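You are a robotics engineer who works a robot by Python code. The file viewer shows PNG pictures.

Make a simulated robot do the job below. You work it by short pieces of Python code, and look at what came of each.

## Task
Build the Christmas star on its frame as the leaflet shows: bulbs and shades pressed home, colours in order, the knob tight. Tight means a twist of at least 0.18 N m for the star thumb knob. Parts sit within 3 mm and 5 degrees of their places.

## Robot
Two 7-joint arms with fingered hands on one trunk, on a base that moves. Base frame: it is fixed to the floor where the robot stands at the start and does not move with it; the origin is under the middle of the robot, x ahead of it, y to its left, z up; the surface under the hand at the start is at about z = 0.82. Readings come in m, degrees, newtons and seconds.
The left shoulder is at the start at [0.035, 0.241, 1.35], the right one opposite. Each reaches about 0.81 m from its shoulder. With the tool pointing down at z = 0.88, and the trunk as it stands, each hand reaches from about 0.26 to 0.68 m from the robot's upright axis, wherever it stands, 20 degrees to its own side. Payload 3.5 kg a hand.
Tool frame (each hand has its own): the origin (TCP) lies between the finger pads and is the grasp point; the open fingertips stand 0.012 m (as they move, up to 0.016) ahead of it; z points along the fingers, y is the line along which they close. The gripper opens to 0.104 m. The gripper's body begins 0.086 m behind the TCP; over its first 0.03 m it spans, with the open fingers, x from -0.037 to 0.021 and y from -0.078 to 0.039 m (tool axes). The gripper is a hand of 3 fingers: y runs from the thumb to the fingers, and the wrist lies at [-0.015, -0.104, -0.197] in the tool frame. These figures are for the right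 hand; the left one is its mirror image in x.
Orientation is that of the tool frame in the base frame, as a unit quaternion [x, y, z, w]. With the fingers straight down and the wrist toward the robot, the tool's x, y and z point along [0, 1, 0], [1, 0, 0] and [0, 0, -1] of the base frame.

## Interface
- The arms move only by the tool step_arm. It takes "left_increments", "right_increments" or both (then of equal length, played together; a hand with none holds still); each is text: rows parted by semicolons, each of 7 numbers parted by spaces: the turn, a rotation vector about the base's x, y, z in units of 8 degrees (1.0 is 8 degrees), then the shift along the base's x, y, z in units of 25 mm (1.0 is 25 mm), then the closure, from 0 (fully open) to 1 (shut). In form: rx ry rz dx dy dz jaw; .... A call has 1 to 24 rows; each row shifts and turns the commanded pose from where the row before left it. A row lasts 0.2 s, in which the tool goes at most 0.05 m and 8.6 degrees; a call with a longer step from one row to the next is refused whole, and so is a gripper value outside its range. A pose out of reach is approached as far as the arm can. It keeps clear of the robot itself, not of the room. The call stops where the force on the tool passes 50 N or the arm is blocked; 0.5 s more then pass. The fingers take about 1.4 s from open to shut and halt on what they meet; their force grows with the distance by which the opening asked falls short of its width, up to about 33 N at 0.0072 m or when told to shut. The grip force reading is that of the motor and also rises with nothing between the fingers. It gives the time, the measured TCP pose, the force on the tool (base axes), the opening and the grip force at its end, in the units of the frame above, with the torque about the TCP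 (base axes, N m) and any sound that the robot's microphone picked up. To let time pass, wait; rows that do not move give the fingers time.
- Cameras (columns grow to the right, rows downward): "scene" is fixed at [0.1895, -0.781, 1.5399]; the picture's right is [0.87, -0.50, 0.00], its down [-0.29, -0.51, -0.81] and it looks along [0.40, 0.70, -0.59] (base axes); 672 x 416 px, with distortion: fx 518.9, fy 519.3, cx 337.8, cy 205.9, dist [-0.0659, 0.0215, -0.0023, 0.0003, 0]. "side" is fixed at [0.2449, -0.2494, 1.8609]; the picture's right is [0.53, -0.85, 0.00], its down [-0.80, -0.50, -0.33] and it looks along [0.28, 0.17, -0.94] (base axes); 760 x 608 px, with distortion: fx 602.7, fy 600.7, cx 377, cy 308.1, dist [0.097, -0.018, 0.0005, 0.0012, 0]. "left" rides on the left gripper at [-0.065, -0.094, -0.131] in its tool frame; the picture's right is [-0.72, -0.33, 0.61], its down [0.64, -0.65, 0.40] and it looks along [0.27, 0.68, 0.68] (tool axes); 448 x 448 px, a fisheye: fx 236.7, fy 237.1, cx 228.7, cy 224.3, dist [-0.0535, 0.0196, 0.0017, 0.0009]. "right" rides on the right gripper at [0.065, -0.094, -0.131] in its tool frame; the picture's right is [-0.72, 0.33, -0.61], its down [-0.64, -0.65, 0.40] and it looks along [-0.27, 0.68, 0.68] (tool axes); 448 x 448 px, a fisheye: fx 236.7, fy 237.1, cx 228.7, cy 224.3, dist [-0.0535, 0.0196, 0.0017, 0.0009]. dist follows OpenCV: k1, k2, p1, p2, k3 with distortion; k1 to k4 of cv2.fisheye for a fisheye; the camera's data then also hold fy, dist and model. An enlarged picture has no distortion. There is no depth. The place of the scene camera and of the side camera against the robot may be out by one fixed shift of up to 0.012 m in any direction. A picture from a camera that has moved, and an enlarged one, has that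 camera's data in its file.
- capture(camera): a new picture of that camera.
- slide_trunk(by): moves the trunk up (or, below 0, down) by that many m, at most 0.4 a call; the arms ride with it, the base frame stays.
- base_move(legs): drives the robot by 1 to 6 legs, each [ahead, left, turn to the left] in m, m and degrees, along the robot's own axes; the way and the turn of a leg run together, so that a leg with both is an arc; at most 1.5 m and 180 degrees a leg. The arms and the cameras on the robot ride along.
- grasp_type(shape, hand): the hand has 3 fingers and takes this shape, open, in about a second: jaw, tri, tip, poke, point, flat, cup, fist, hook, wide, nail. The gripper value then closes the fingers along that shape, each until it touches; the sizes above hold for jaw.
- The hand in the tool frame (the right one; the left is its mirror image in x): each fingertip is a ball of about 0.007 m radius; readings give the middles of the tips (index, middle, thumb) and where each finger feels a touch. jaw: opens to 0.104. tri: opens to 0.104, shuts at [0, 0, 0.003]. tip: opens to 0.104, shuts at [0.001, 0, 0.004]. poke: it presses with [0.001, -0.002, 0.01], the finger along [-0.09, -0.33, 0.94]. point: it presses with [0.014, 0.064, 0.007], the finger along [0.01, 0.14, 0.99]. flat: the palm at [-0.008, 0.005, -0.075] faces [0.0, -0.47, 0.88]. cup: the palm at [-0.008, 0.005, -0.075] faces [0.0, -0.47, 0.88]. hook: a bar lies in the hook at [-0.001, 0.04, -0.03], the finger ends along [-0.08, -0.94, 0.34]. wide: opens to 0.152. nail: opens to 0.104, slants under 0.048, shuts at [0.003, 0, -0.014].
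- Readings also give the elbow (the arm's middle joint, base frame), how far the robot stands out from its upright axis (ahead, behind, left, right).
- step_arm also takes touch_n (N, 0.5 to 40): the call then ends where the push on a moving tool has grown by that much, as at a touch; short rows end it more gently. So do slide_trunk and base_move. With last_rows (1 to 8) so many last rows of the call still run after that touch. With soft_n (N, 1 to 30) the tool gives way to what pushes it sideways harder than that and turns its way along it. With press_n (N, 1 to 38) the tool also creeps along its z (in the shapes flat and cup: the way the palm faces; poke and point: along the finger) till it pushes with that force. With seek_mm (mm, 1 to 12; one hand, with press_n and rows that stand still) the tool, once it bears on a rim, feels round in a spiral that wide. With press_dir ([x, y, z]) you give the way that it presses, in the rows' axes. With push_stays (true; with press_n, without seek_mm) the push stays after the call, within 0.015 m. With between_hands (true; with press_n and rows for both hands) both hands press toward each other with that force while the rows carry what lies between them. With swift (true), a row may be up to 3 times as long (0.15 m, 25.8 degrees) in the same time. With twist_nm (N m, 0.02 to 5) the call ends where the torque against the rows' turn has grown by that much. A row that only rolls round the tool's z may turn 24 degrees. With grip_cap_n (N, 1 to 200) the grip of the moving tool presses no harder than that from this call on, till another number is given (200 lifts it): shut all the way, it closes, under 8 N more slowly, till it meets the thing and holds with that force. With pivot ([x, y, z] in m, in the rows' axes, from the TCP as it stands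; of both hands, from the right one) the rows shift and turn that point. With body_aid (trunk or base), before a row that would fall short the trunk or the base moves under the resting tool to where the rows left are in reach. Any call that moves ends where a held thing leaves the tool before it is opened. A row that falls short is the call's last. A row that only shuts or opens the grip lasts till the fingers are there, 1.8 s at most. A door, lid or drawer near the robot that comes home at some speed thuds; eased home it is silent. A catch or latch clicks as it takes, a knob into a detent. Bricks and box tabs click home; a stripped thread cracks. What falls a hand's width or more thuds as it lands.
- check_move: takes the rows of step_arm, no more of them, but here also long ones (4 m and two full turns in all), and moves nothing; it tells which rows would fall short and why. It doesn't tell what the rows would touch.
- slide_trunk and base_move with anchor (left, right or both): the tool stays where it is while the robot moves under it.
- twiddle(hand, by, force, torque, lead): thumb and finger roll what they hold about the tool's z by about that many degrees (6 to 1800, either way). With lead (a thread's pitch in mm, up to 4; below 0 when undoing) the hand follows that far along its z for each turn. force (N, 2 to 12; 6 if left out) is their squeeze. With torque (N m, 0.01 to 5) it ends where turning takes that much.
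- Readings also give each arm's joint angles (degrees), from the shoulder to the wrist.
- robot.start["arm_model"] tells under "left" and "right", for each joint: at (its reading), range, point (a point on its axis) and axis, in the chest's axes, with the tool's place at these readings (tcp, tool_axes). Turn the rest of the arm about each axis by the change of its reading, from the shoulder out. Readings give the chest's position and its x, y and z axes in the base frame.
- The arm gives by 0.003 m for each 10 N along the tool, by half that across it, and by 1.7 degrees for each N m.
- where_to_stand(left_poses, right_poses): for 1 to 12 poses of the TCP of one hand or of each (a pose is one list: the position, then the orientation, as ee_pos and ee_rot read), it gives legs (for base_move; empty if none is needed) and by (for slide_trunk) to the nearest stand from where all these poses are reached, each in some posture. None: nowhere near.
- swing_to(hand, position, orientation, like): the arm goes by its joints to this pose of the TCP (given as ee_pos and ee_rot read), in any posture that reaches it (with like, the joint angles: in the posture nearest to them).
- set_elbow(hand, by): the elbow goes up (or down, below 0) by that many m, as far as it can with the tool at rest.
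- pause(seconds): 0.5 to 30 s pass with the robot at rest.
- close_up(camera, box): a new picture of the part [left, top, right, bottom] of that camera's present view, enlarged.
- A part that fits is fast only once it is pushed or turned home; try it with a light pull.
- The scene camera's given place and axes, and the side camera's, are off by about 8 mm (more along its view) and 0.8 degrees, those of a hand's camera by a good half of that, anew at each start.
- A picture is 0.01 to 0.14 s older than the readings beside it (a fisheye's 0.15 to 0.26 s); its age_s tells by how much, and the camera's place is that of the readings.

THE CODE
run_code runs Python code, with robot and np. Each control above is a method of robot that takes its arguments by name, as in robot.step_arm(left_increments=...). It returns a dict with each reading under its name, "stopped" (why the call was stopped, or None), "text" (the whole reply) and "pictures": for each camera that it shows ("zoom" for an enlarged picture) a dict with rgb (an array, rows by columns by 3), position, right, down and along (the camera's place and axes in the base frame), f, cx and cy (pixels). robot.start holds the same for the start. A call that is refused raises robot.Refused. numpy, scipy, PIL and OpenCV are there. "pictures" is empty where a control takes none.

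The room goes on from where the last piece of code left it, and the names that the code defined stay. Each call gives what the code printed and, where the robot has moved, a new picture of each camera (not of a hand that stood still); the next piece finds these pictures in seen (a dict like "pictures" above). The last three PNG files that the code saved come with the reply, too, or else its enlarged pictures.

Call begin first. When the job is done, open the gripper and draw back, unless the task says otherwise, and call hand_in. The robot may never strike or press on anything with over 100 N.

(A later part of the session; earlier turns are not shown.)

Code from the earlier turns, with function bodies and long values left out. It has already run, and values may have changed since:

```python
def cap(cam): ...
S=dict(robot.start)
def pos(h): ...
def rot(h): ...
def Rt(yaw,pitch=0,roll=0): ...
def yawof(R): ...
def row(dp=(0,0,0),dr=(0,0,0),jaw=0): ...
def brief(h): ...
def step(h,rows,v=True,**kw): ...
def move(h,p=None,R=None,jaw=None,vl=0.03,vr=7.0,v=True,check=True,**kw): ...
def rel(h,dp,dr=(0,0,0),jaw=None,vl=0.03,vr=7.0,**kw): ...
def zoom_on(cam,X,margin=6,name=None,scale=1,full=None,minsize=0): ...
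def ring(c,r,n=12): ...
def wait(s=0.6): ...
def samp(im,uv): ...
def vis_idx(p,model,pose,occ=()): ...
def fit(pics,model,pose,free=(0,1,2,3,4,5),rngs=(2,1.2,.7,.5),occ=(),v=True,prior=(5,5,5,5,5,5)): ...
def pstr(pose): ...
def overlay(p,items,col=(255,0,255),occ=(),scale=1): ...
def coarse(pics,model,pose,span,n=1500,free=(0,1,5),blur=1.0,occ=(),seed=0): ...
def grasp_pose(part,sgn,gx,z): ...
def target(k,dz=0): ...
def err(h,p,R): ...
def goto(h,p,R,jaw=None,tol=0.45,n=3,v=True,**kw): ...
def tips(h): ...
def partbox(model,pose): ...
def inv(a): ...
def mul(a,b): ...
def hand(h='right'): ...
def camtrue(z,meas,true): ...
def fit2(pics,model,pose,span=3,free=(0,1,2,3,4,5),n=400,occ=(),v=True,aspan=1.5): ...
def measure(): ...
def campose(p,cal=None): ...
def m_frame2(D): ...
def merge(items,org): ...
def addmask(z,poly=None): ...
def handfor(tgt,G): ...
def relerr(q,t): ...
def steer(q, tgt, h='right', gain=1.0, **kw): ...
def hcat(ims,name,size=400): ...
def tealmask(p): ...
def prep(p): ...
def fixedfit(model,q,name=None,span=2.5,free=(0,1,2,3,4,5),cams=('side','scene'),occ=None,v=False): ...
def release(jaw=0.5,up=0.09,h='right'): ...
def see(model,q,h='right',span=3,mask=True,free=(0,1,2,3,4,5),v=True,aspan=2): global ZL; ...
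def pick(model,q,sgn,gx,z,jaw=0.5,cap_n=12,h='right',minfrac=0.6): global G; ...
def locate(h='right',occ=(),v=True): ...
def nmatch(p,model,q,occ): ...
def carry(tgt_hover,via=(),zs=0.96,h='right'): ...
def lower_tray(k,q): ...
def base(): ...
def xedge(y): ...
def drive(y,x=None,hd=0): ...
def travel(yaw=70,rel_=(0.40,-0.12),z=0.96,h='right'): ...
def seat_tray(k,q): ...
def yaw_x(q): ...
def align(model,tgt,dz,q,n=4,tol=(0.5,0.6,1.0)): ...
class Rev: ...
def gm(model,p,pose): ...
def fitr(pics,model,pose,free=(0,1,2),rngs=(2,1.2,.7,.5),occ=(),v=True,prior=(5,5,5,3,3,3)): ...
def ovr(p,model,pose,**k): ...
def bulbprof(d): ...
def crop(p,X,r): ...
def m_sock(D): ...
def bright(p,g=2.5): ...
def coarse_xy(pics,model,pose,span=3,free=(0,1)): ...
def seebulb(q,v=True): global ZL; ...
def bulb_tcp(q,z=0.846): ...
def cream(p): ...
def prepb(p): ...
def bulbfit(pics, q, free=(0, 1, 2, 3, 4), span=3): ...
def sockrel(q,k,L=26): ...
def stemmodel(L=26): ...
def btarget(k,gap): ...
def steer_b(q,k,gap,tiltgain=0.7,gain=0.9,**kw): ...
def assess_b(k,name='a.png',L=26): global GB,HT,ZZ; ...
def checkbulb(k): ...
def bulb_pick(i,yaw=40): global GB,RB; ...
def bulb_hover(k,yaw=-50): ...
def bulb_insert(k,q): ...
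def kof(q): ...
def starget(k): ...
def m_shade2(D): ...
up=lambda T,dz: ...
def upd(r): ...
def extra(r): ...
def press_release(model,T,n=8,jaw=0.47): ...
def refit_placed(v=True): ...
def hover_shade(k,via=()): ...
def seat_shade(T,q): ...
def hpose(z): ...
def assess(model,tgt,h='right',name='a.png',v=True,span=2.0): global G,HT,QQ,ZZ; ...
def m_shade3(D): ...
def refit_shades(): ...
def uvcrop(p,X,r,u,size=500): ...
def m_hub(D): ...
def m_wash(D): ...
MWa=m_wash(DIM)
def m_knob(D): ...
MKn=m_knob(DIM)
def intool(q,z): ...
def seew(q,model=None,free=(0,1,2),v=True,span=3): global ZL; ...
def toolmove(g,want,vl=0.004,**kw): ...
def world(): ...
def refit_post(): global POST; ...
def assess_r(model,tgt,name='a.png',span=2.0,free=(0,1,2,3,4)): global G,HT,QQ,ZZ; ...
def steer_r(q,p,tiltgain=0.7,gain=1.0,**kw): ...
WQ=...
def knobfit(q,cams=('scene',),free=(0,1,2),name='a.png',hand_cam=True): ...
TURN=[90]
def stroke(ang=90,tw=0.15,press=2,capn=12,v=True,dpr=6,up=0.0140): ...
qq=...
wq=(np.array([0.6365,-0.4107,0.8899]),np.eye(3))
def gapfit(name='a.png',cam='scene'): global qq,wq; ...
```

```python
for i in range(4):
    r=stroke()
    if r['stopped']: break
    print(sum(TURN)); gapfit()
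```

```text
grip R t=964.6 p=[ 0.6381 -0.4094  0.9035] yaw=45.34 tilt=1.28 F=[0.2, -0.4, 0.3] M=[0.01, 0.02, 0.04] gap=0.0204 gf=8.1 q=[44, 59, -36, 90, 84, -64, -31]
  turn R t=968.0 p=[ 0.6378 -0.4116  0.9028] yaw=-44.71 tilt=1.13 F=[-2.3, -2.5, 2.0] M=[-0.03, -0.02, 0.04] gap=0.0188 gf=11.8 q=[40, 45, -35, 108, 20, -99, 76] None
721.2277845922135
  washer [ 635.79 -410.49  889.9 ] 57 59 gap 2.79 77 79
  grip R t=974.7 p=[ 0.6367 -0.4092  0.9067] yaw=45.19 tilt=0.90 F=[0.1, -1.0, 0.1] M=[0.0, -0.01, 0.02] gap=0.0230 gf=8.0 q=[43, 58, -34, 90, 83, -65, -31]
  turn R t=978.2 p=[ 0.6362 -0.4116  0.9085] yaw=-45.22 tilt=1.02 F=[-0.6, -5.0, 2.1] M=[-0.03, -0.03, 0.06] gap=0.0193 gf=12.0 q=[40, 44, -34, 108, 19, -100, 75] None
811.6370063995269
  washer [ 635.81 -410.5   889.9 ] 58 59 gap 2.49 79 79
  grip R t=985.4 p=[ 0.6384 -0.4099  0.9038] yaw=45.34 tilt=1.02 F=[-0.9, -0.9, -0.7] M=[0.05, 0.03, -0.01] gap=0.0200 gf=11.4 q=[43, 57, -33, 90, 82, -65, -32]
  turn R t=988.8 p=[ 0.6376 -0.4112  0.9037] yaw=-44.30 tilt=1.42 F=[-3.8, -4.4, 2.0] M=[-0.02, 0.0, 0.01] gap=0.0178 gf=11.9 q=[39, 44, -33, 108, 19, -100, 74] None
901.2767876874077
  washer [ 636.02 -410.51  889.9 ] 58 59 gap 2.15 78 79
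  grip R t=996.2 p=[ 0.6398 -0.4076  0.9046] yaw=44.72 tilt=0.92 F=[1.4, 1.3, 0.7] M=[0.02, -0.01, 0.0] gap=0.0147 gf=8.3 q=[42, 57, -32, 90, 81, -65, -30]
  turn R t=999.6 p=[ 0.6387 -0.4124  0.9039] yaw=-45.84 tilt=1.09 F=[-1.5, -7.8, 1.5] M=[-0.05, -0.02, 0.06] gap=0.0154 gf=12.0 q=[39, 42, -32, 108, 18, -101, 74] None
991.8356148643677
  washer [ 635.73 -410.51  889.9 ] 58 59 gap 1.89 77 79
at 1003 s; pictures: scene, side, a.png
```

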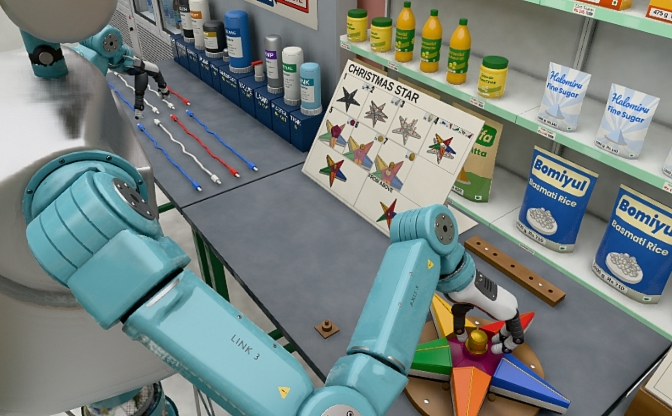

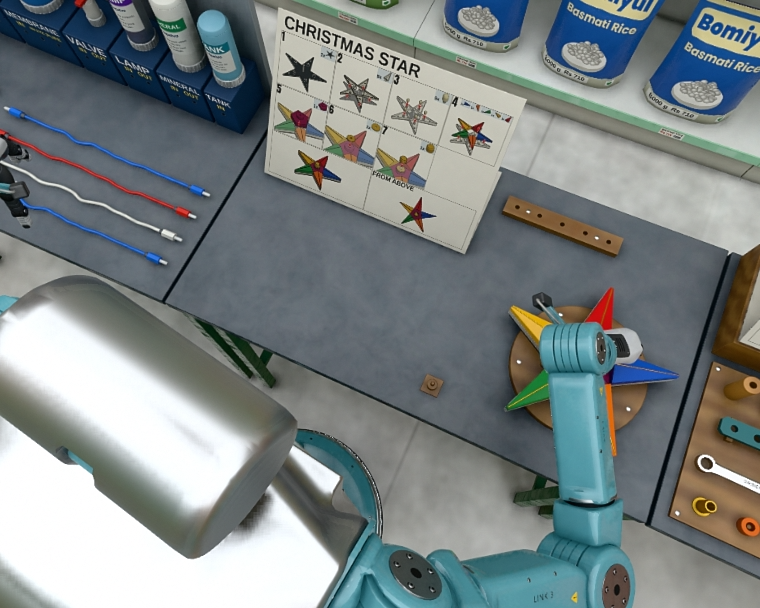

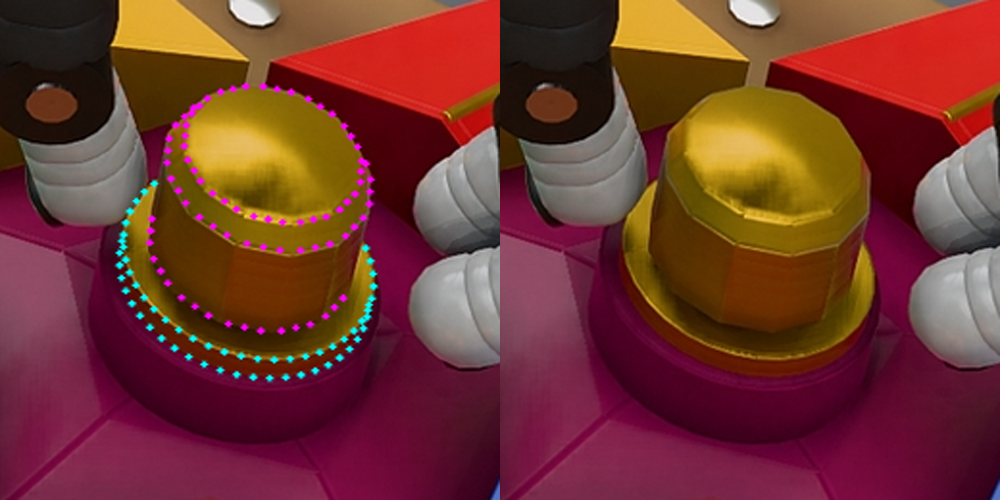

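```python
print(brief('right'))
g=seew(qq,MKn)
print(g)
```

```text
R t=1002.5 p=[ 0.6384 -0.412   0.9039] yaw=-46.05 tilt=1.13 F=[0.8, 0.2, 0.3] M=[0.0, -0.04, 0.02] gap=0.0355 gf=0.1 q=[38, 43, -32, 108, 17, -101, 74]
  seen [ 1.59  0.69 -1.2 ] in tool [ 0.21 -1.83 14.03] 69 76 reading z 0.9039
((array([ 0.6373, -0.4098,  0.8906]), array([[1., 0., 0.],
       [0., 1., 0.],
       [0., 0., 1.]])), (array([ 0.0002, -0.0018,  0.014 ]), array([[ 0.7197,  0.6942,  0.0122],
       [ 0.6943, -0.7196, -0.0124],
       [ 0.0002,  0.0174, -0.9998]])), 69)
at 1003 s; pictures: 3267_zoom.png
```

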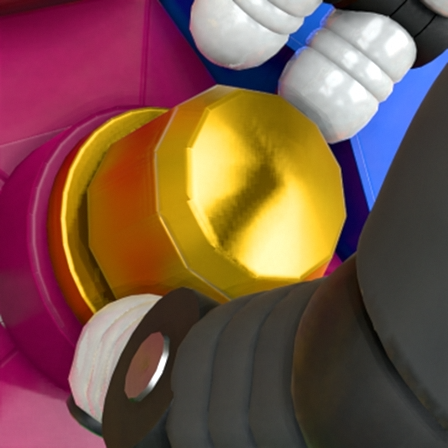

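```python
GK=g[1]
def lookk():
    global GK
    q=mul(hpose(cap('right')),GK); q=(q[0],np.eye(3))
    q2,g,n=seew(q,MKn,v=False); GK=g
    return g,n
def regrip(capn=12,want=(0,-0.5,13.8),y1=45):
    back=y1-yawof(rot('right'))
    n=max(2,int(np.ceil(abs(back)/7.6)))
    d=rot('right')@(GK[0]-np.array([0,0,want[2]])/1000)
    r=step('right',[row(dp=d,jaw=0.66)]+[row(dr=(0,0,back/n),jaw=0.66)]*n,v=False); assert not r['stopped']
    wait(.6); globals()['GK']=(np.array([0,0,want[2]])/1000,GK[1])
    for k in range(3):
        g,nn=lookk(); e=g[0]*1000-np.array(want)
        if np.linalg.norm(e[:2])<0.7 and abs(e[2])<1.0: break
        assert np.linalg.norm(e)<5 and nn>35,(e,nn)
        toolmove(g,want); globals()['GK']=(np.array(want)/1000,GK[1])
    r=step('right',[row(jaw=1)]*3,v=False,grip_cap_n=capn); wait(.6)
    g,nn=lookk()
    print('  grip',(g[0]*1000).round(2),nn,brief('right'),S['right_mean force'])
def turn(ang=90,tw=0.15,press=2,dpr=6):
    n=int(np.ceil(ang/dpr)); y0=yawof(rot('right'))
    kw=dict(press_n=press) if press else {}
    piv=rot('right')@GK[0]
    r=step('right',[row(dr=(0,0,-ang/n),jaw=1)]*n,v=False,twist_nm=tw,pivot=[float(x) for x in piv],**kw)
    TURN.append(y0-yawof(rot('right')))
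    print('  turn',brief('right'),r['stopped'])
    return r
def letgo():
    step('right',[row(jaw=0.66)]*2,v=False); wait(.6); lookk()
for i in range(3):
    regrip(); r=turn()
    if r['stopped']: break
    letgo(); print(sum(TURN)); gapfit()
```

```text
grip [ 0.57 -1.   12.39] 59 R t=1011.5 p=[ 0.6353 -0.4101  0.906 ] yaw=45.59 tilt=1.08 F=[0.8, -0.2, -0.2] M=[-0.01, -0.03, 0.01] gap=0.0215 gf=8.6 q=[41, 57, -31, 90, 82, -66, -32] [0.11, -0.51, 0.37]
  turn R t=1015.0 p=[ 0.6358 -0.4103  0.9051] yaw=-44.46 tilt=0.94 F=[2.2, 0.3, 2.5] M=[0.01, 0.0, 0.05] gap=0.0219 gf=12.8 q=[38, 43, -31, 108, 18, -100, 73] None
1081.8859728856
  washer [ 635.41 -411.3   889.9 ] 58 59 gap 1.47 74 79
  grip [-0.18 -0.54 14.14] 61 R t=1024.7 p=[ 0.6344 -0.4102  0.9065] yaw=44.83 tilt=1.03 F=[-0.6, 0.8, -0.3] M=[0.01, -0.04, -0.01] gap=0.0208 gf=8.2 q=[40, 57, -30, 91, 82, -66, -31] [0.11, 0.47, 0.66]
  turn R t=1028.2 p=[ 0.6364 -0.4107  0.905 ] yaw=-45.22 tilt=1.24 F=[5.0, 2.4, 1.6] M=[-0.01, -0.01, 0.03] gap=0.0211 gf=11.8 q=[37, 42, -31, 109, 17, -101, 73] None
1171.9335687945688
  washer [ 635.37 -411.21  889.9 ] 58 59 gap 1.09 77 79
  grip [-0.   -0.58 13.2 ] 61 R t=1038.0 p=[ 0.6351 -0.41    0.9056] yaw=45.59 tilt=0.92 F=[0.3, -0.1, -0.2] M=[0.02, -0.02, 0.03] gap=0.0220 gf=8.0 q=[40, 57, -30, 91, 82, -67, -32] [-0.1, 0.26, -0.24]
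  turn R t=1041.4 p=[ 0.6351 -0.4109  0.9043] yaw=-44.09 tilt=1.34 F=[2.2, 1.3, 2.5] M=[-0.02, -0.02, 0.04] gap=0.0212 gf=12.1 q=[37, 42, -30, 109, 17, -100, 72] None
1261.6173434987143
  washer [ 635.36 -411.23  889.9 ] 59 59 gap 0.82 74 79
at 1044 s; pictures: scene, side, a.png
```

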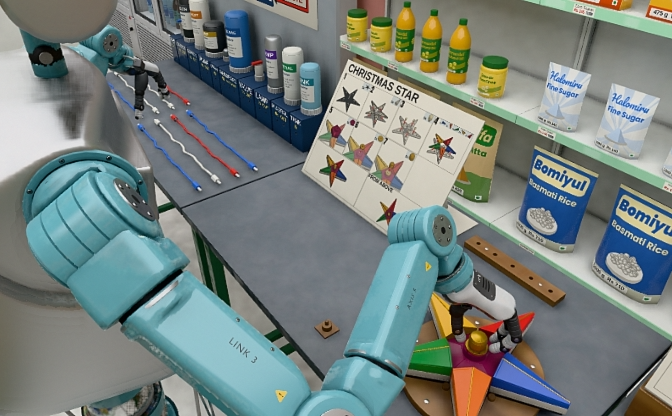

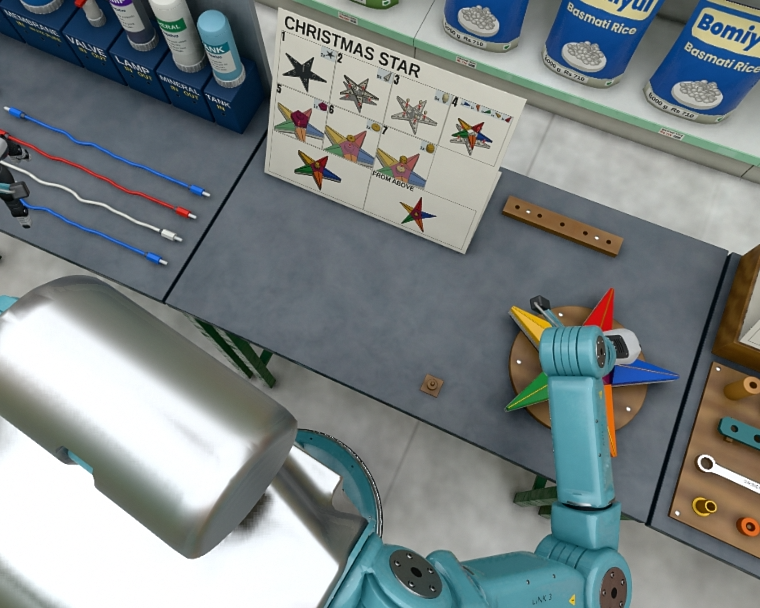

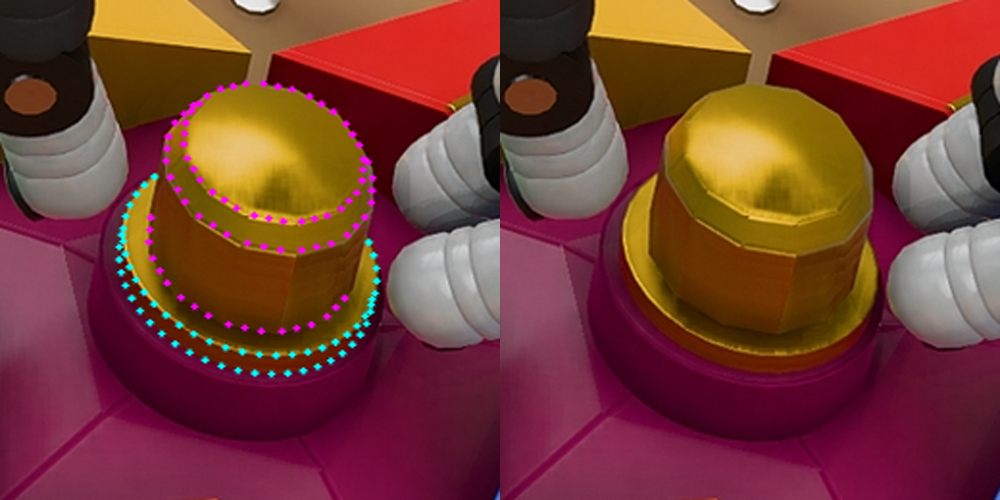

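```python
for i in range(3):
    regrip(capn=15); r=turn(dpr=3.76,tw=0.12)
    wait(.6); print('   rest',brief('right'))
    if r['stopped'] or S['right_moment'][2]>0.1: break
    letgo(); print(sum(TURN)); gapfit()
print(r['text'][:300])
```

```text
grip [ 0.91 -0.61 13.23] 59 R t=1049.8 p=[ 0.636  -0.4112  0.9058] yaw=44.97 tilt=0.89 F=[0.3, 0.6, -0.1] M=[-0.01, -0.01, 0.03] gap=0.0201 gf=10.9 q=[40, 57, -29, 91, 81, -67, -31] [0.39, 0.19, 0.12]
  turn R t=1055.1 p=[ 0.6341 -0.4119  0.9044] yaw=-45.07 tilt=1.20 F=[5.7, 3.8, 1.2] M=[0.0, -0.07, 0.04] gap=0.0205 gf=15.0 q=[37, 42, -29, 109, 16, -101, 72] None
   rest R t=1055.7 p=[ 0.6341 -0.4119  0.9043] yaw=-45.07 tilt=1.09 F=[5.9, 4.4, 1.1] M=[0.01, -0.01, 0.03] gap=0.0206 gf=15.2 q=[37, 42, -30, 109, 16, -101, 72]
1351.6635231756204
  washer [ 635.27 -411.24  889.9 ] 58 59 gap 0.52 77 79
  grip [ 0.1  -1.05 12.74] 59 R t=1065.6 p=[ 0.6345 -0.4102  0.9047] yaw=45.19 tilt=0.98 F=[-0.4, 1.9, -0.3] M=[0.03, -0.02, 0.0] gap=0.0211 gf=10.7 q=[40, 56, -29, 91, 81, -67, -32] [0.73, 0.71, 0.26]
R t=1071.4 p=[ 0.6352 -0.4111  0.9045] yaw=-18.39 tilt=1.17 F=[0.6, 1.5, -0.6] M=[0.03, -0.09, 0.09] gap=0.0205 gf=15.0 q=[33, 51, -27, 111, 30, -82, 51]
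    stopped in row 18 (right hand): the torque grew by the amount asked; the commanded pose is now the measured one ['right_touch: [[0.006, 0.0116, 0.0045], [-0.0081, 0.0129, 0.0036], [-0.0002, -0.0132, 0.0015]]']
  turn R t=1071.4 p=[ 0.6352 -0.4111  0.9045] yaw=-18.39 tilt=1.17 F=[0.6, 1.5, -0.6] M=[0.03, -0.09, 0.09] gap=0.0205 gf=15.0 q=[33, 51, -27, 111, 30, -82, 51] stopped in row 18 (right hand): the torque grew by the amount asked; the commanded pose is now the measured one
   rest R t=1072.0 p=[ 0.6352 -0.411   0.9045] yaw=-18.39 tilt=1.15 F=[0.4, 1.3, 0.9] M=[-0.01, -0.04, 0.1] gap=0.0205 gf=15.0 q=[33, 51, -27, 110, 30, -82, 51]
t: 1071.4
left_ee_pos: [0.3757, 0.4891, 0.9912]
left_ee_rot: [0.385, 0.923, 0.0, 0.0]
left_wrist_force: [-0.1, 0.2, 0.6]
left_moment: [-0.02, -0.01, -0.02]
left_finger_gap: 0.1037
left_grasp_force: 0.0
left_shape: jaw
left_fingertips: [[-0.006, 0.058, 0.004], [0.0103, 0.0595, 0.0035], [0.0004, -0.05
at 1072 s; pictures: scene, right, side, a.png
```

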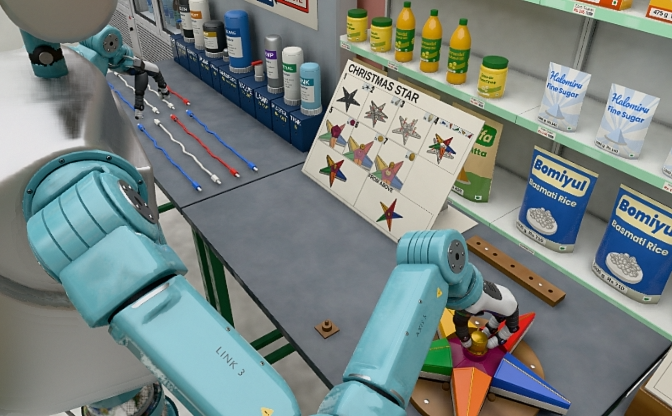

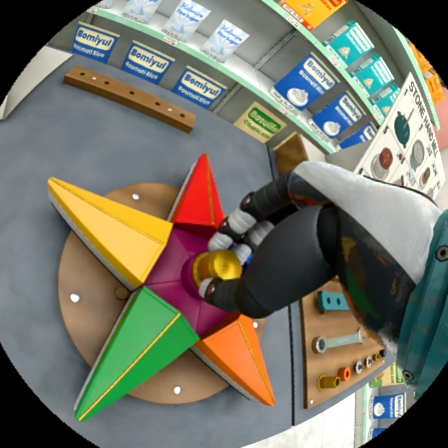

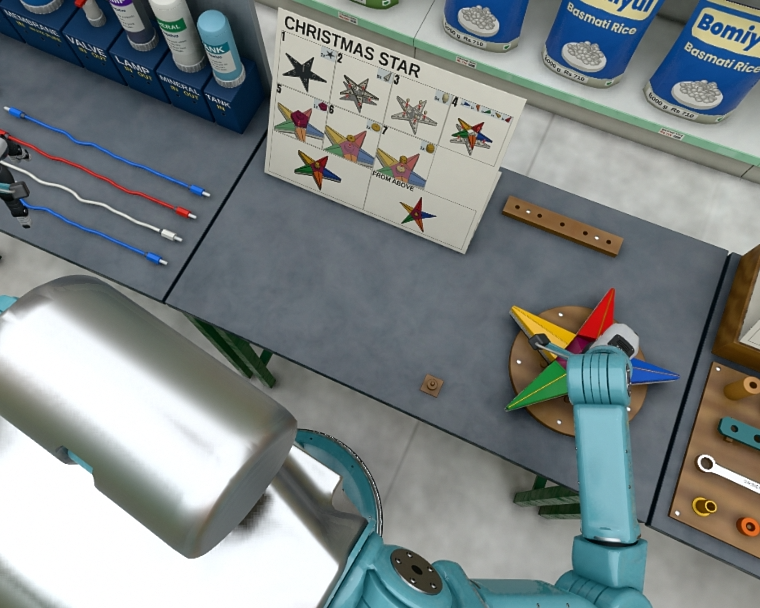

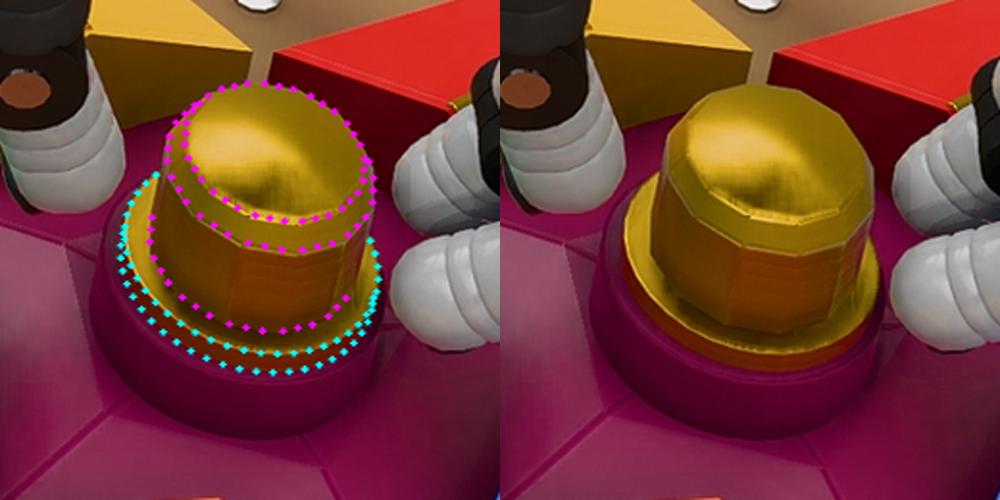

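```python
def mz(n=10):
    M=[];F=[]
    for i in range(n):
        wait(.5); M.append(S['right_moment']); F.append(S['right_mean force'])
    M=np.array(M,float); return M.mean(0),M.std(0)/np.sqrt(n),np.mean(F,0)
print('held',mz(8))
letgo(); print('open',mz(10))
gapfit()
regrip(capn=28,y1=25)
m0=mz(10); print('gripped',m0,brief('right'),S['right_touch'])
```

```text
held (array([-0.0063, -0.0362,  0.0675]), array([0.0058, 0.0079, 0.0086]), array([1.3275, 0.4738, 0.9   ]))
open (array([-0.007,  0.004,  0.002]), array([0.0078, 0.004 , 0.0049]), array([-0.053, -0.019,  0.113]))
  washer [ 635.69 -411.7   889.9 ] 55 59 gap 0.49 78 79
  grip [ 0.23 -0.84 12.59] 60 R t=1088.1 p=[ 0.6355 -0.4108  0.9031] yaw=24.75 tilt=1.17 F=[0.2, -0.1, 1.0] M=[0.02, -0.03, -0.03] gap=0.0183 gf=28.2 q=[34, 59, -27, 100, 66, -62, -2] [-0.11, -0.41, 0.27]
gripped (array([ 0.013, -0.032, -0.03 ]), array([0.0068, 0.0056, 0.008 ]), array([ 0.132, -0.032, -0.133])) R t=1093.2 p=[ 0.6354 -0.4106  0.9031] yaw=24.75 tilt=1.17 F=[0.5, 0.1, 0.6] M=[0.01, -0.04, 0.01] gap=0.0187 gf=28.4 q=[34, 59, -27, 100, 66, -62, -2] [[0.0071, 0.0118, 0.0048], [-0.0061, 0.0141, 0.0031], [0.0001, -0.0138, 0.0019]]
at 1093 s; pictures: scene, right, side, a.png
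```

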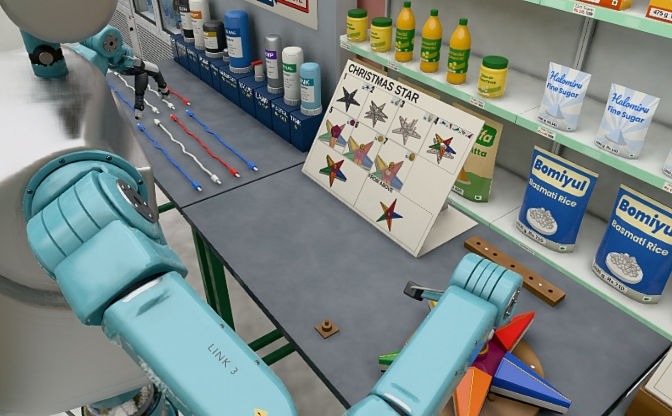

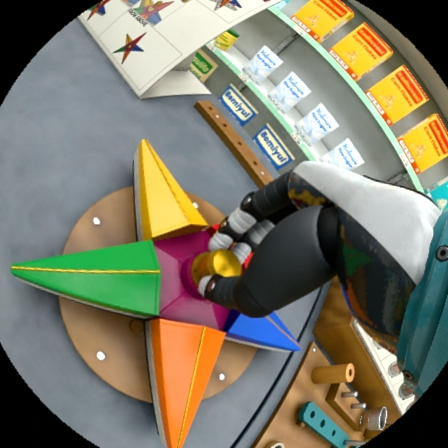

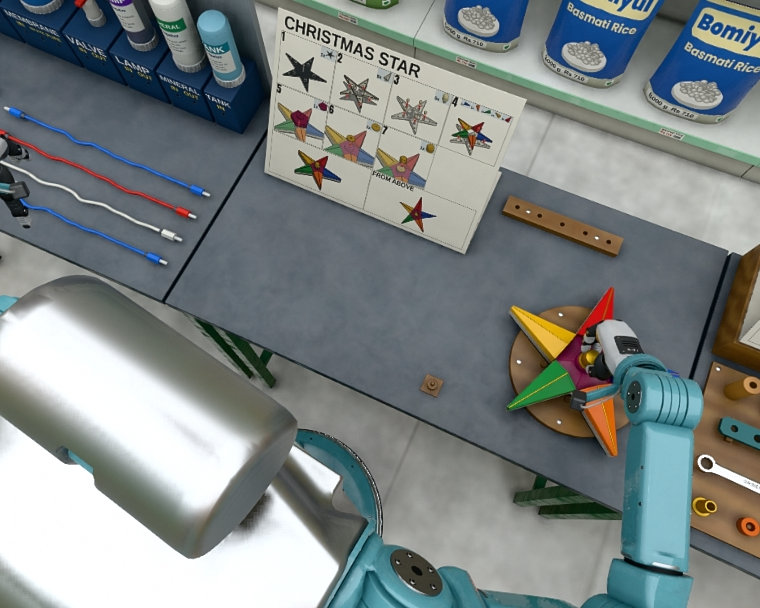

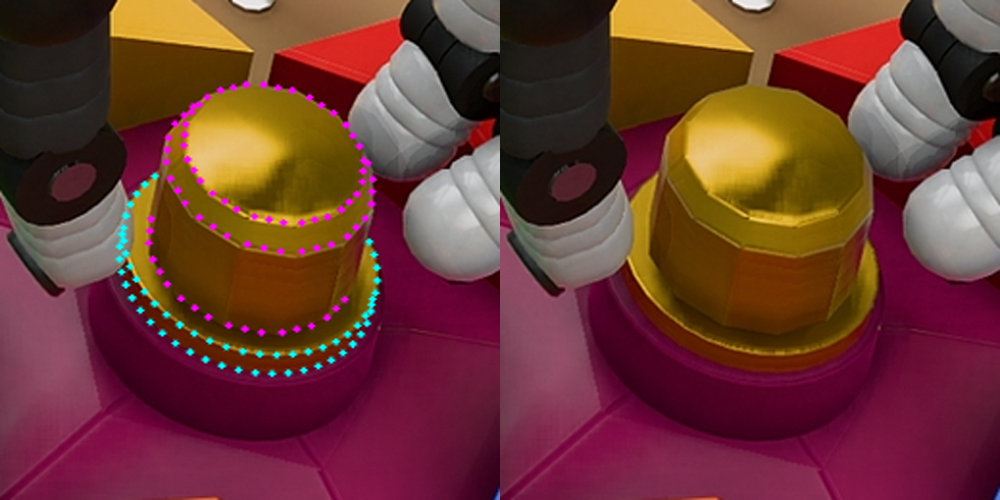

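```python
piv=[float(x) for x in rot('right')@GK[0]]
for i in range(10):
    piv=[float(x) for x in rot('right')@GK[0]]
    r=step('right',[row(dr=(0,0,-1),jaw=1)]*4,v=False,twist_nm=0.2,pivot=piv)
    m1=S['right_moment']
    m=mz(6)
    print('yaw %.1f'%yawof(rot('right')),'first',m1,'M',m[0].round(3),'F',m[2].round(1),'gap',S['right_finger_gap'],S['right_grasp_force'],r['stopped'])
    if m[0][2]>0.20 or r['stopped']: break
```

```text
yaw 21.1 first [-0.02, -0.03, 0.04] M [ 0.    -0.012  0.038] F [ 0.5  0.7 -0.1] gap 0.0177 27.8 None
yaw 17.4 first [0.01, 0.0, 0.11] M [ 0.01  -0.005  0.127] F [0.4 0.4 0.1] gap 0.018 27.8 None
yaw 13.2 first [0.0, -0.02, 0.15] M [ 0.032 -0.042  0.143] F [1.9 2.  0.1] gap 0.018 27.8 None
yaw 9.3 first [0.03, -0.04, 0.17] M [ 0.023 -0.035  0.125] F [1.7 2.1 0. ] gap 0.018 27.6 None
yaw 5.3 first [0.03, -0.01, 0.17] M [ 0.023 -0.042  0.15 ] F [-0.3  2.8  0.3] gap 0.018 27.9 None
yaw 1.5 first [0.04, -0.06, 0.21] M [ 0.025 -0.025  0.158] F [2.3 2.6 0.1] gap 0.018 28.0 None
yaw -2.6 first [0.02, -0.04, 0.2] M [ 0.002 -0.035  0.185] F [3.2 3.8 0.1] gap 0.018 28.4 None
yaw -6.6 first [0.04, -0.01, 0.21] M [ 0.018 -0.025  0.197] F [ 2.2  3.1 -0. ] gap 0.018 27.7 None
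yaw -10.5 first [0.03, -0.01, 0.28] M [ 0.01  -0.005  0.195] F [0.3 3.1 0.5] gap 0.018 27.6 None
yaw -14.3 first [0.03, -0.04, 0.19] M [ 0.003 -0.02   0.207] F [1.5 3.3 0.1] gap 0.0184 28.5 None
at 1134 s; pictures: scene, right, side
```

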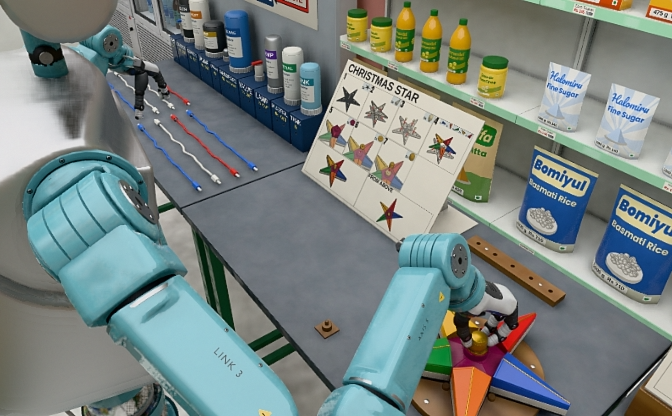

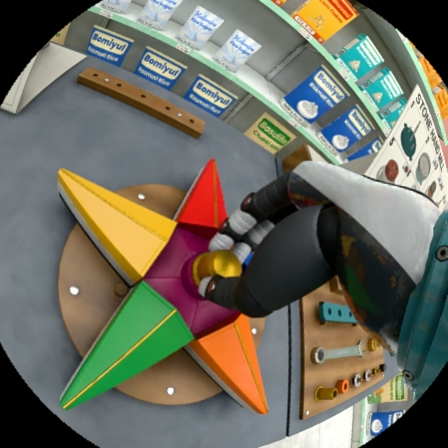

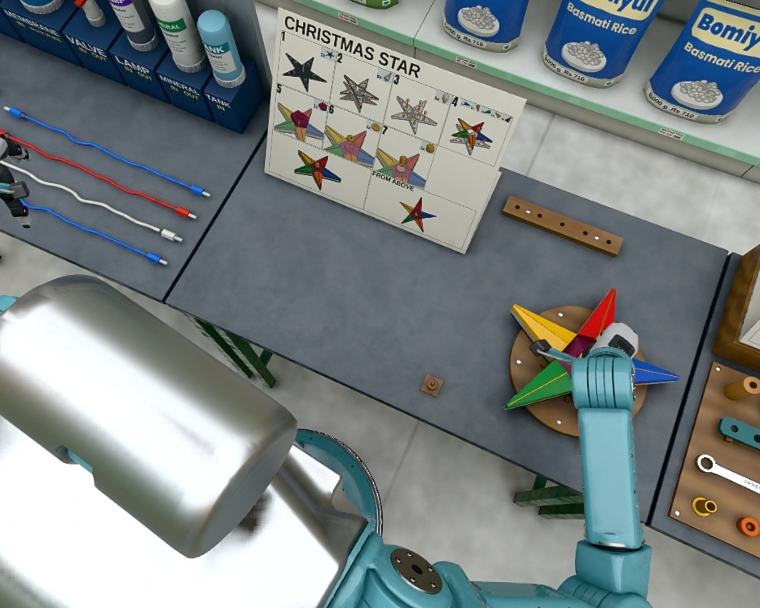

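```python
ims=[]
def snap():
    z=zoom_on('scene',ring(wq[0]+[0,0,0.008],0.03),0); ims.append(crop(z,qq[0]+[0,0,0.008],130))
snap()
for i in range(6):
    piv=[float(x) for x in rot('right')@GK[0]]
    r=step('right',[row(dr=(0,0,-1),jaw=1)]*4,v=False,twist_nm=0.12,pivot=piv)
    m1=S['right_moment']
    m=mz(10)
    print('yaw %.1f'%yawof(rot('right')),'first',m1,'M',m[0].round(3),'F',m[2].round(1),'gap',S['right_finger_gap'],S['right_grasp_force'],r['stopped'])
    if i%2==1: snap()
    if m[0][2]>0.245 or r['stopped']: break
snap()
hcat(ims,'a.png',400)
```

```text
yaw -18.5 first [0.05, -0.05, 0.25] M [ 0.013 -0.025  0.236] F [3.1 3.3 0.1] gap 0.0184 28.4 None
yaw -22.4 first [0.04, 0.0, 0.26] M [ 0.023 -0.021  0.211] F [3.  3.9 0. ] gap 0.0185 27.7 None
yaw -26.6 first [-0.01, -0.03, 0.27] M [ 0.023 -0.03   0.266] F [ 2.9  3.4 -0. ] gap 0.0185 28.0 None
at 1153 s; pictures: scene, right, side, a.png
```

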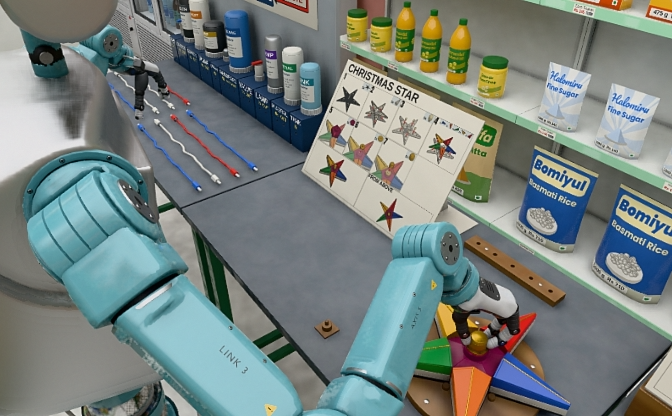

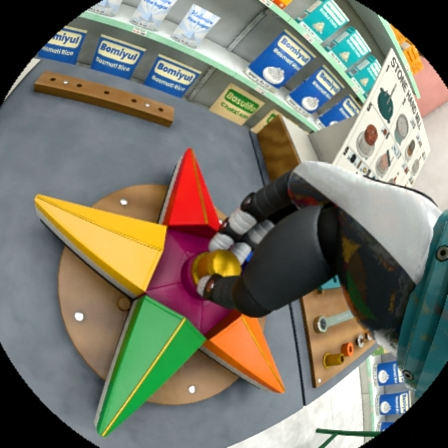

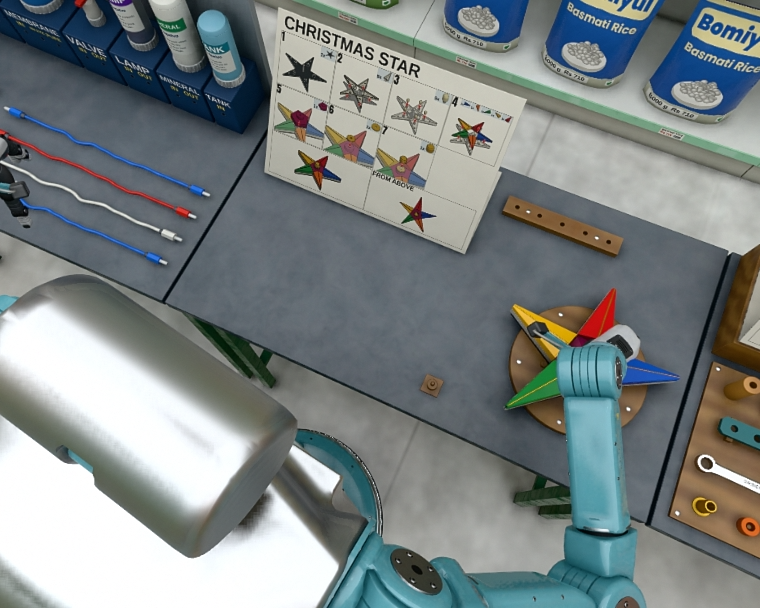

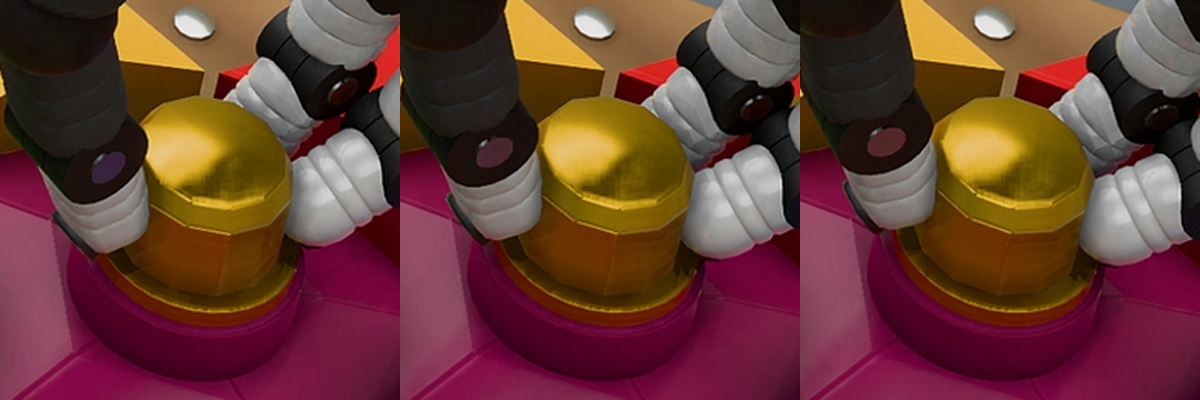

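```python
print('held',mz(10))
step('right',[row(jaw=0.6)]*2); print('open',mz(8))
gapfit()
rel('right',(0,0,0.10),vl=0.015)
wait(.6)
```

```text
held (array([-0.018, -0.05 ,  0.144]), array([0.0058, 0.0063, 0.0228]), array([2.025, 2.87 , 0.007]))
R t=1159.2 p=[ 0.6363 -0.4117  0.9054] yaw=-27.06 tilt=1.34 F=[0.0, -0.2, 0.5] M=[0.04, 0.0, -0.02] gap=0.0407 gf=0.0 q=[33, 48, -27, 111, 25, -88, 58]
    None ['right_mean force: [0.96, 0.87, -0.17]']
open (array([-0.0013,  0.0012, -0.0075]), array([0.0021, 0.0048, 0.0058]), array([-0.125 , -0.0362,  0.025 ]))
  washer [ 636.33 -411.64  889.9 ] 58 59 gap 0.04 77 79
R t=1165.1 p=[ 0.6348 -0.4123  1.0051] yaw=-27.06 tilt=1.23 F=[0.7, 0.4, 0.4] M=[0.02, -0.01, -0.04] gap=0.0407 gf=0.0 q=[46, 49, -24, 115, 34, -103, 56]
at 1166 s; pictures: scene, right, side, a.png
```

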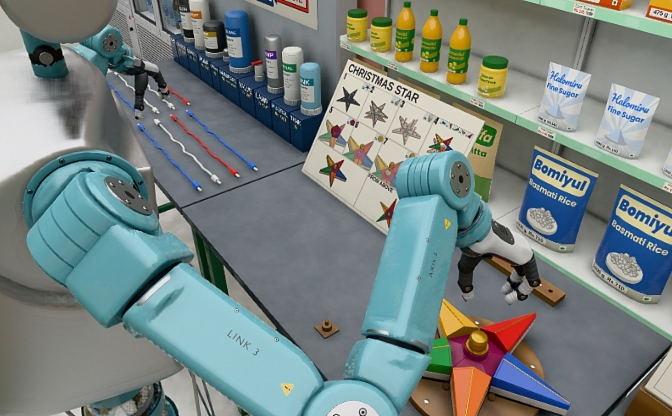

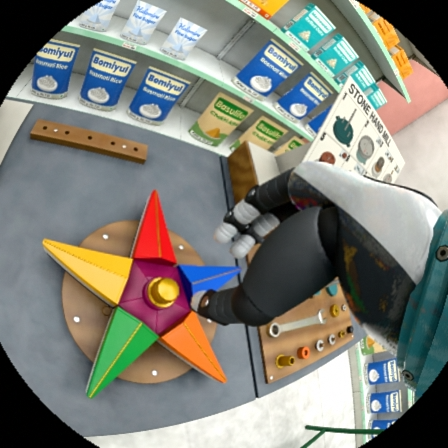

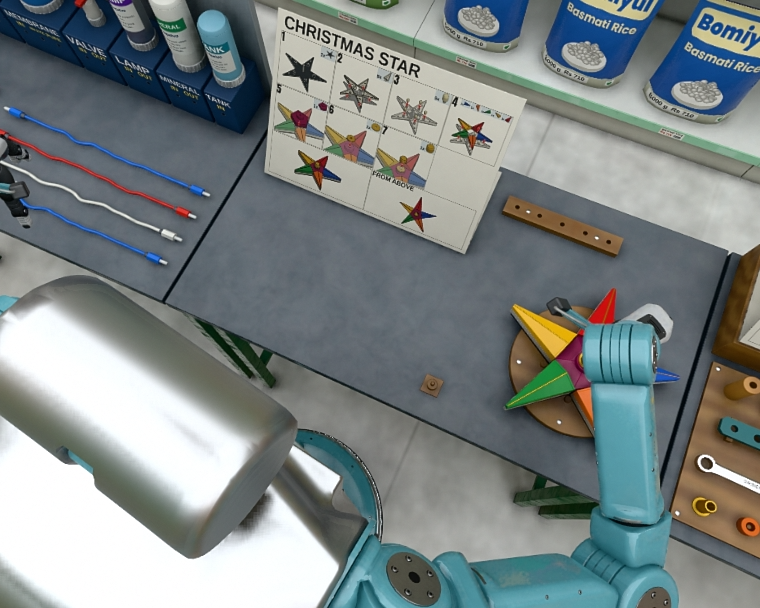

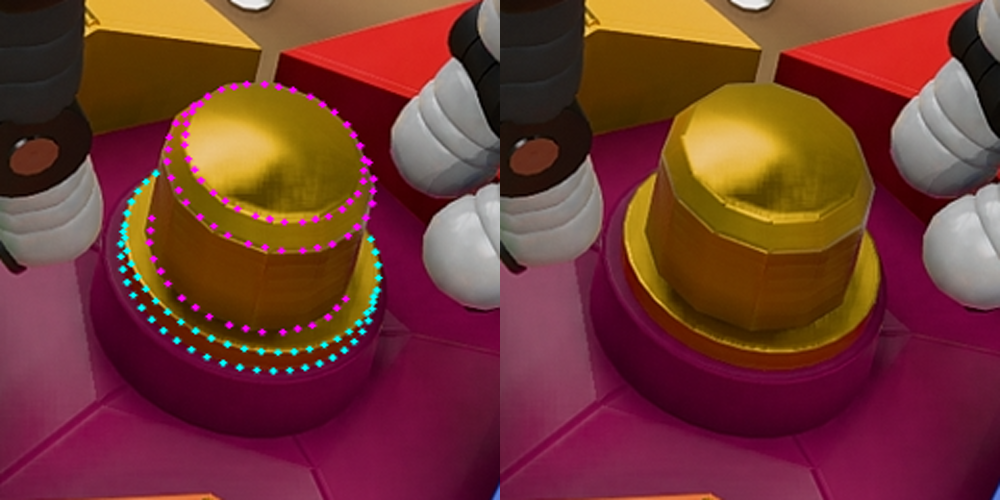

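```python
ims=[]; snap()
move('right',np.array([wq[0][0],wq[0][1],0.925]),Rt(-27),jaw=0.6,vl=0.02,v=False); wait(.6)
rel('right',np.array([wq[0][0],wq[0][1],0.9045])-pos('right'),jaw=0.66,vl=0.006,v=False,touch_n=3); wait(.6)
GK=(np.array([0,0,0.014]),GK[1]); print(lookk())
regrip(capn=28,y1=-22)
snap()
for i in range(8):
    piv=[float(x) for x in rot('right')@GK[0]]
    r=step('right',[row(dr=(0,0,-1),jaw=1)]*2,v=False,twist_nm=0.15,pivot=piv)
    m1=S['right_moment']
    m=mz(4)
    print('yaw %.1f'%yawof(rot('right')),'first',m1,'M',m[0].round(3),'F',m[2].round(1),'gap',S['right_finger_gap'],S['right_grasp_force'],r['stopped'])
    if m[0][2]>0.205 or r['stopped']: break
snap()
step('right',[row(jaw=0.6)]*2); wait(.6); snap()
hcat(ims,'b.png',400)
gapfit()
```

```text
((array([ 0.001 , -0.0005,  0.0122]), array([[ 0.4552,  0.8904,  0.0025],
       [ 0.8904, -0.4552,  0.0016],
       [ 0.0026,  0.0015, -1.    ]])), 76)
  grip [ 0.93 -1.41 12.37] 60 R t=1173.5 p=[ 0.6371 -0.4105  0.9042] yaw=-22.17 tilt=0.16 F=[-1.1, 0.0, 0.0] M=[-0.02, -0.02, -0.05] gap=0.0190 gf=27.8 q=[34, 49, -28, 111, 26, -85, 54] [-0.53, 0.69, 0.05]
yaw -23.4 first [-0.04, -0.02, 0.01] M [-0.005 -0.015  0.035] F [0.2 1.1 0.1] gap 0.0196 28.0 None
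yaw -25.7 first [-0.02, -0.02, 0.09] M [ 0.018 -0.008  0.108] F [0.6 2.3 0.2] gap 0.0195 27.7 None
yaw -27.7 first [-0.01, -0.02, 0.11] M [ 0.002 -0.03   0.11 ] F [0.1 1.5 0.1] gap 0.019 28.0 None
yaw -29.5 first [-0.06, -0.04, 0.18] M [-0.002 -0.045  0.17 ] F [ 1.3  1.4 -0.2] gap 0.0185 28.0 None
yaw -31.3 first [0.01, -0.05, 0.26] M [-0.01  -0.062  0.275] F [3.5 1.3 0.1] gap 0.0189 28.5 None
R t=1188.5 p=[ 0.6364 -0.4098  0.9048] yaw=-31.95 tilt=0.23 F=[0.4, 0.1, -0.1] M=[0.0, 0.02, -0.01] gap=0.0425 gf=0.1 q=[36, 46, -30, 111, 22, -92, 63]
    None ['right_mean force: [0.71, 0.29, 0.32]']
  washer [ 636.39 -411.52  889.9 ] 58 59 gap -0.06 74 79
at 1189 s; pictures: scene, right, side, b.png, a.png
```

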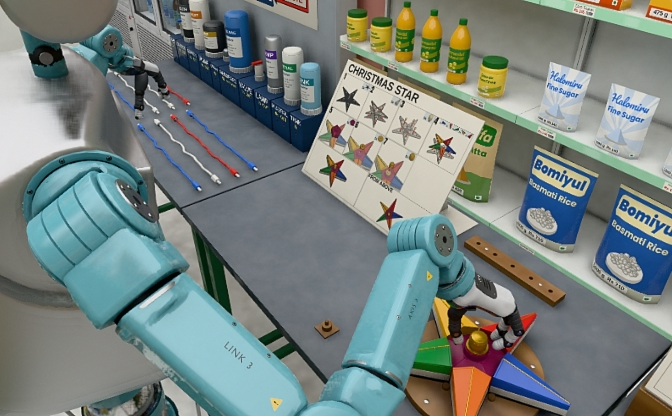

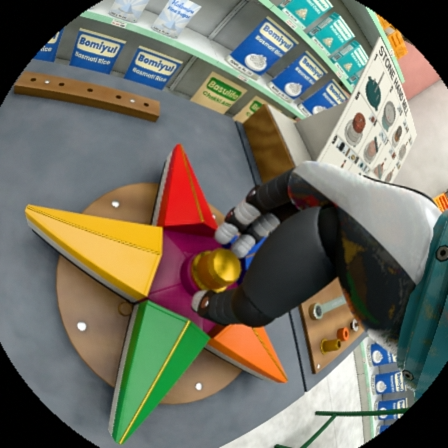

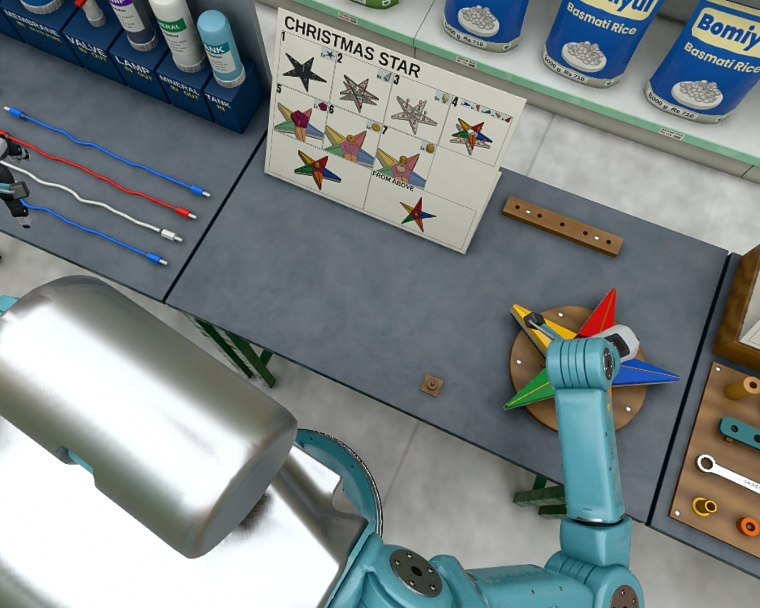

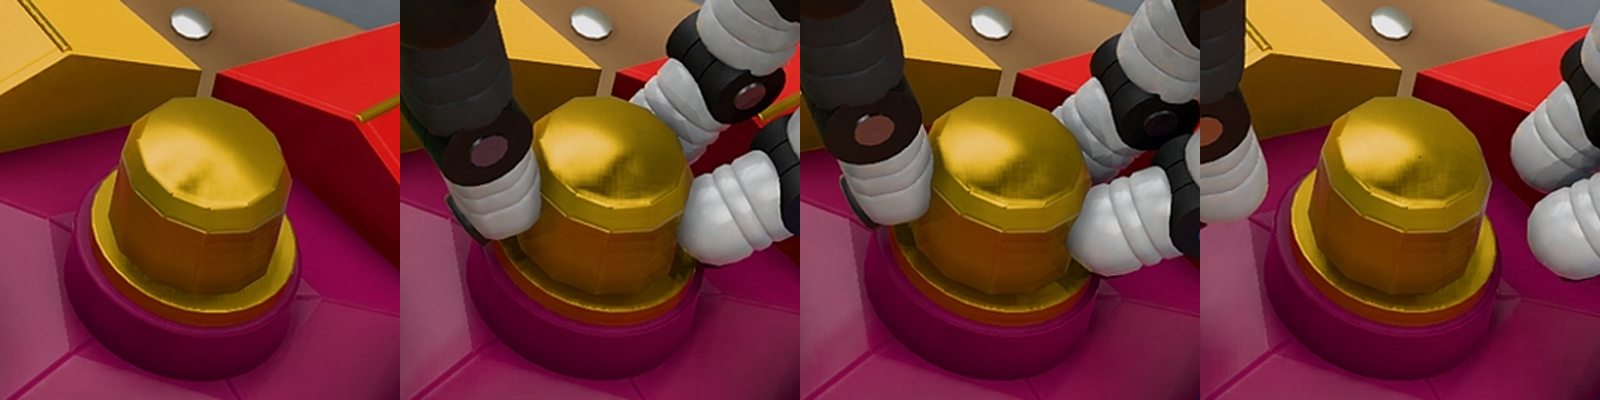

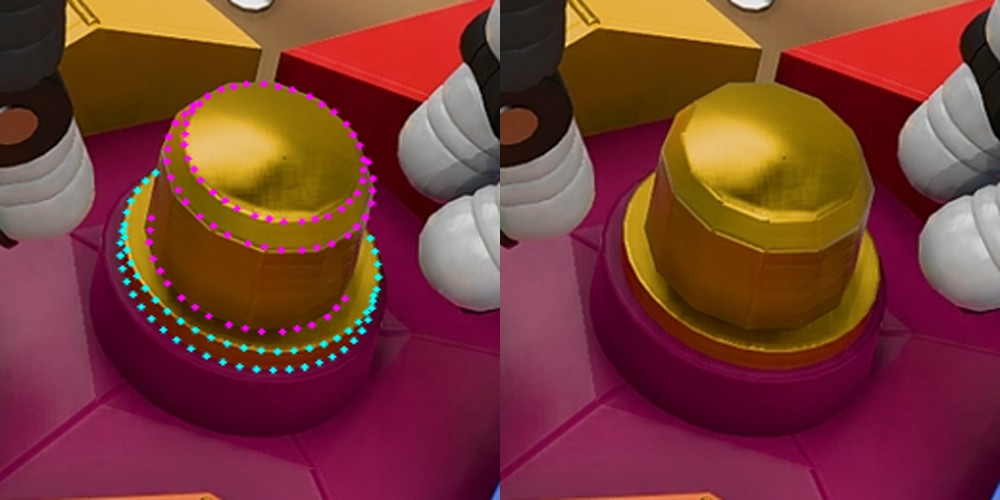

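```python
rel('right',(0,0,0.11),vl=0.015,v=False)
rel('right',(0,0,0),jaw=0,v=False)
move('right',np.array([0.50,-0.20,1.03]),Rt(45),v=True)
wait(.8)
print('robot',S['robot x, y, heading'])
refit_shades()
pts=ring(np.array([0.636,-0.411,0.86]),0.18)
za=zoom_on('side',pts,0); zb=zoom_on('scene',pts,0)
hcat([za['rgb'],zb['rgb']],'a.png',700)
```

```text
R t=1199.2 p=[ 0.5025 -0.1991  1.0287] yaw=45.08 tilt=0.23 F=[0.1, 0.3, 0.5] M=[-0.01, 0.03, -0.01] gap=0.0987 gf=0.0 q=[49, 41, -31, 140, 62, -97, 24]
robot [0.1219, -0.0612, -0.1]
1 [-0.78 -2.18 14.11 -1.45  0.06  0.76] [140, 144]
2 [ 0.19 -2.6  13.67 -0.74  0.56  0.05] [149, 119]
3 [ 0.93 -1.85 13.51 -1.08  0.13 -0.29] [64, 124]
4 [ 0.22 -0.76 14.3  -1.68  0.01 -0.46] [144, 138]
0 [-0.62 -1.06 13.85 -1.52  0.02  0.16] [172, 138]
at 1200 s; pictures: scene, right, side
```

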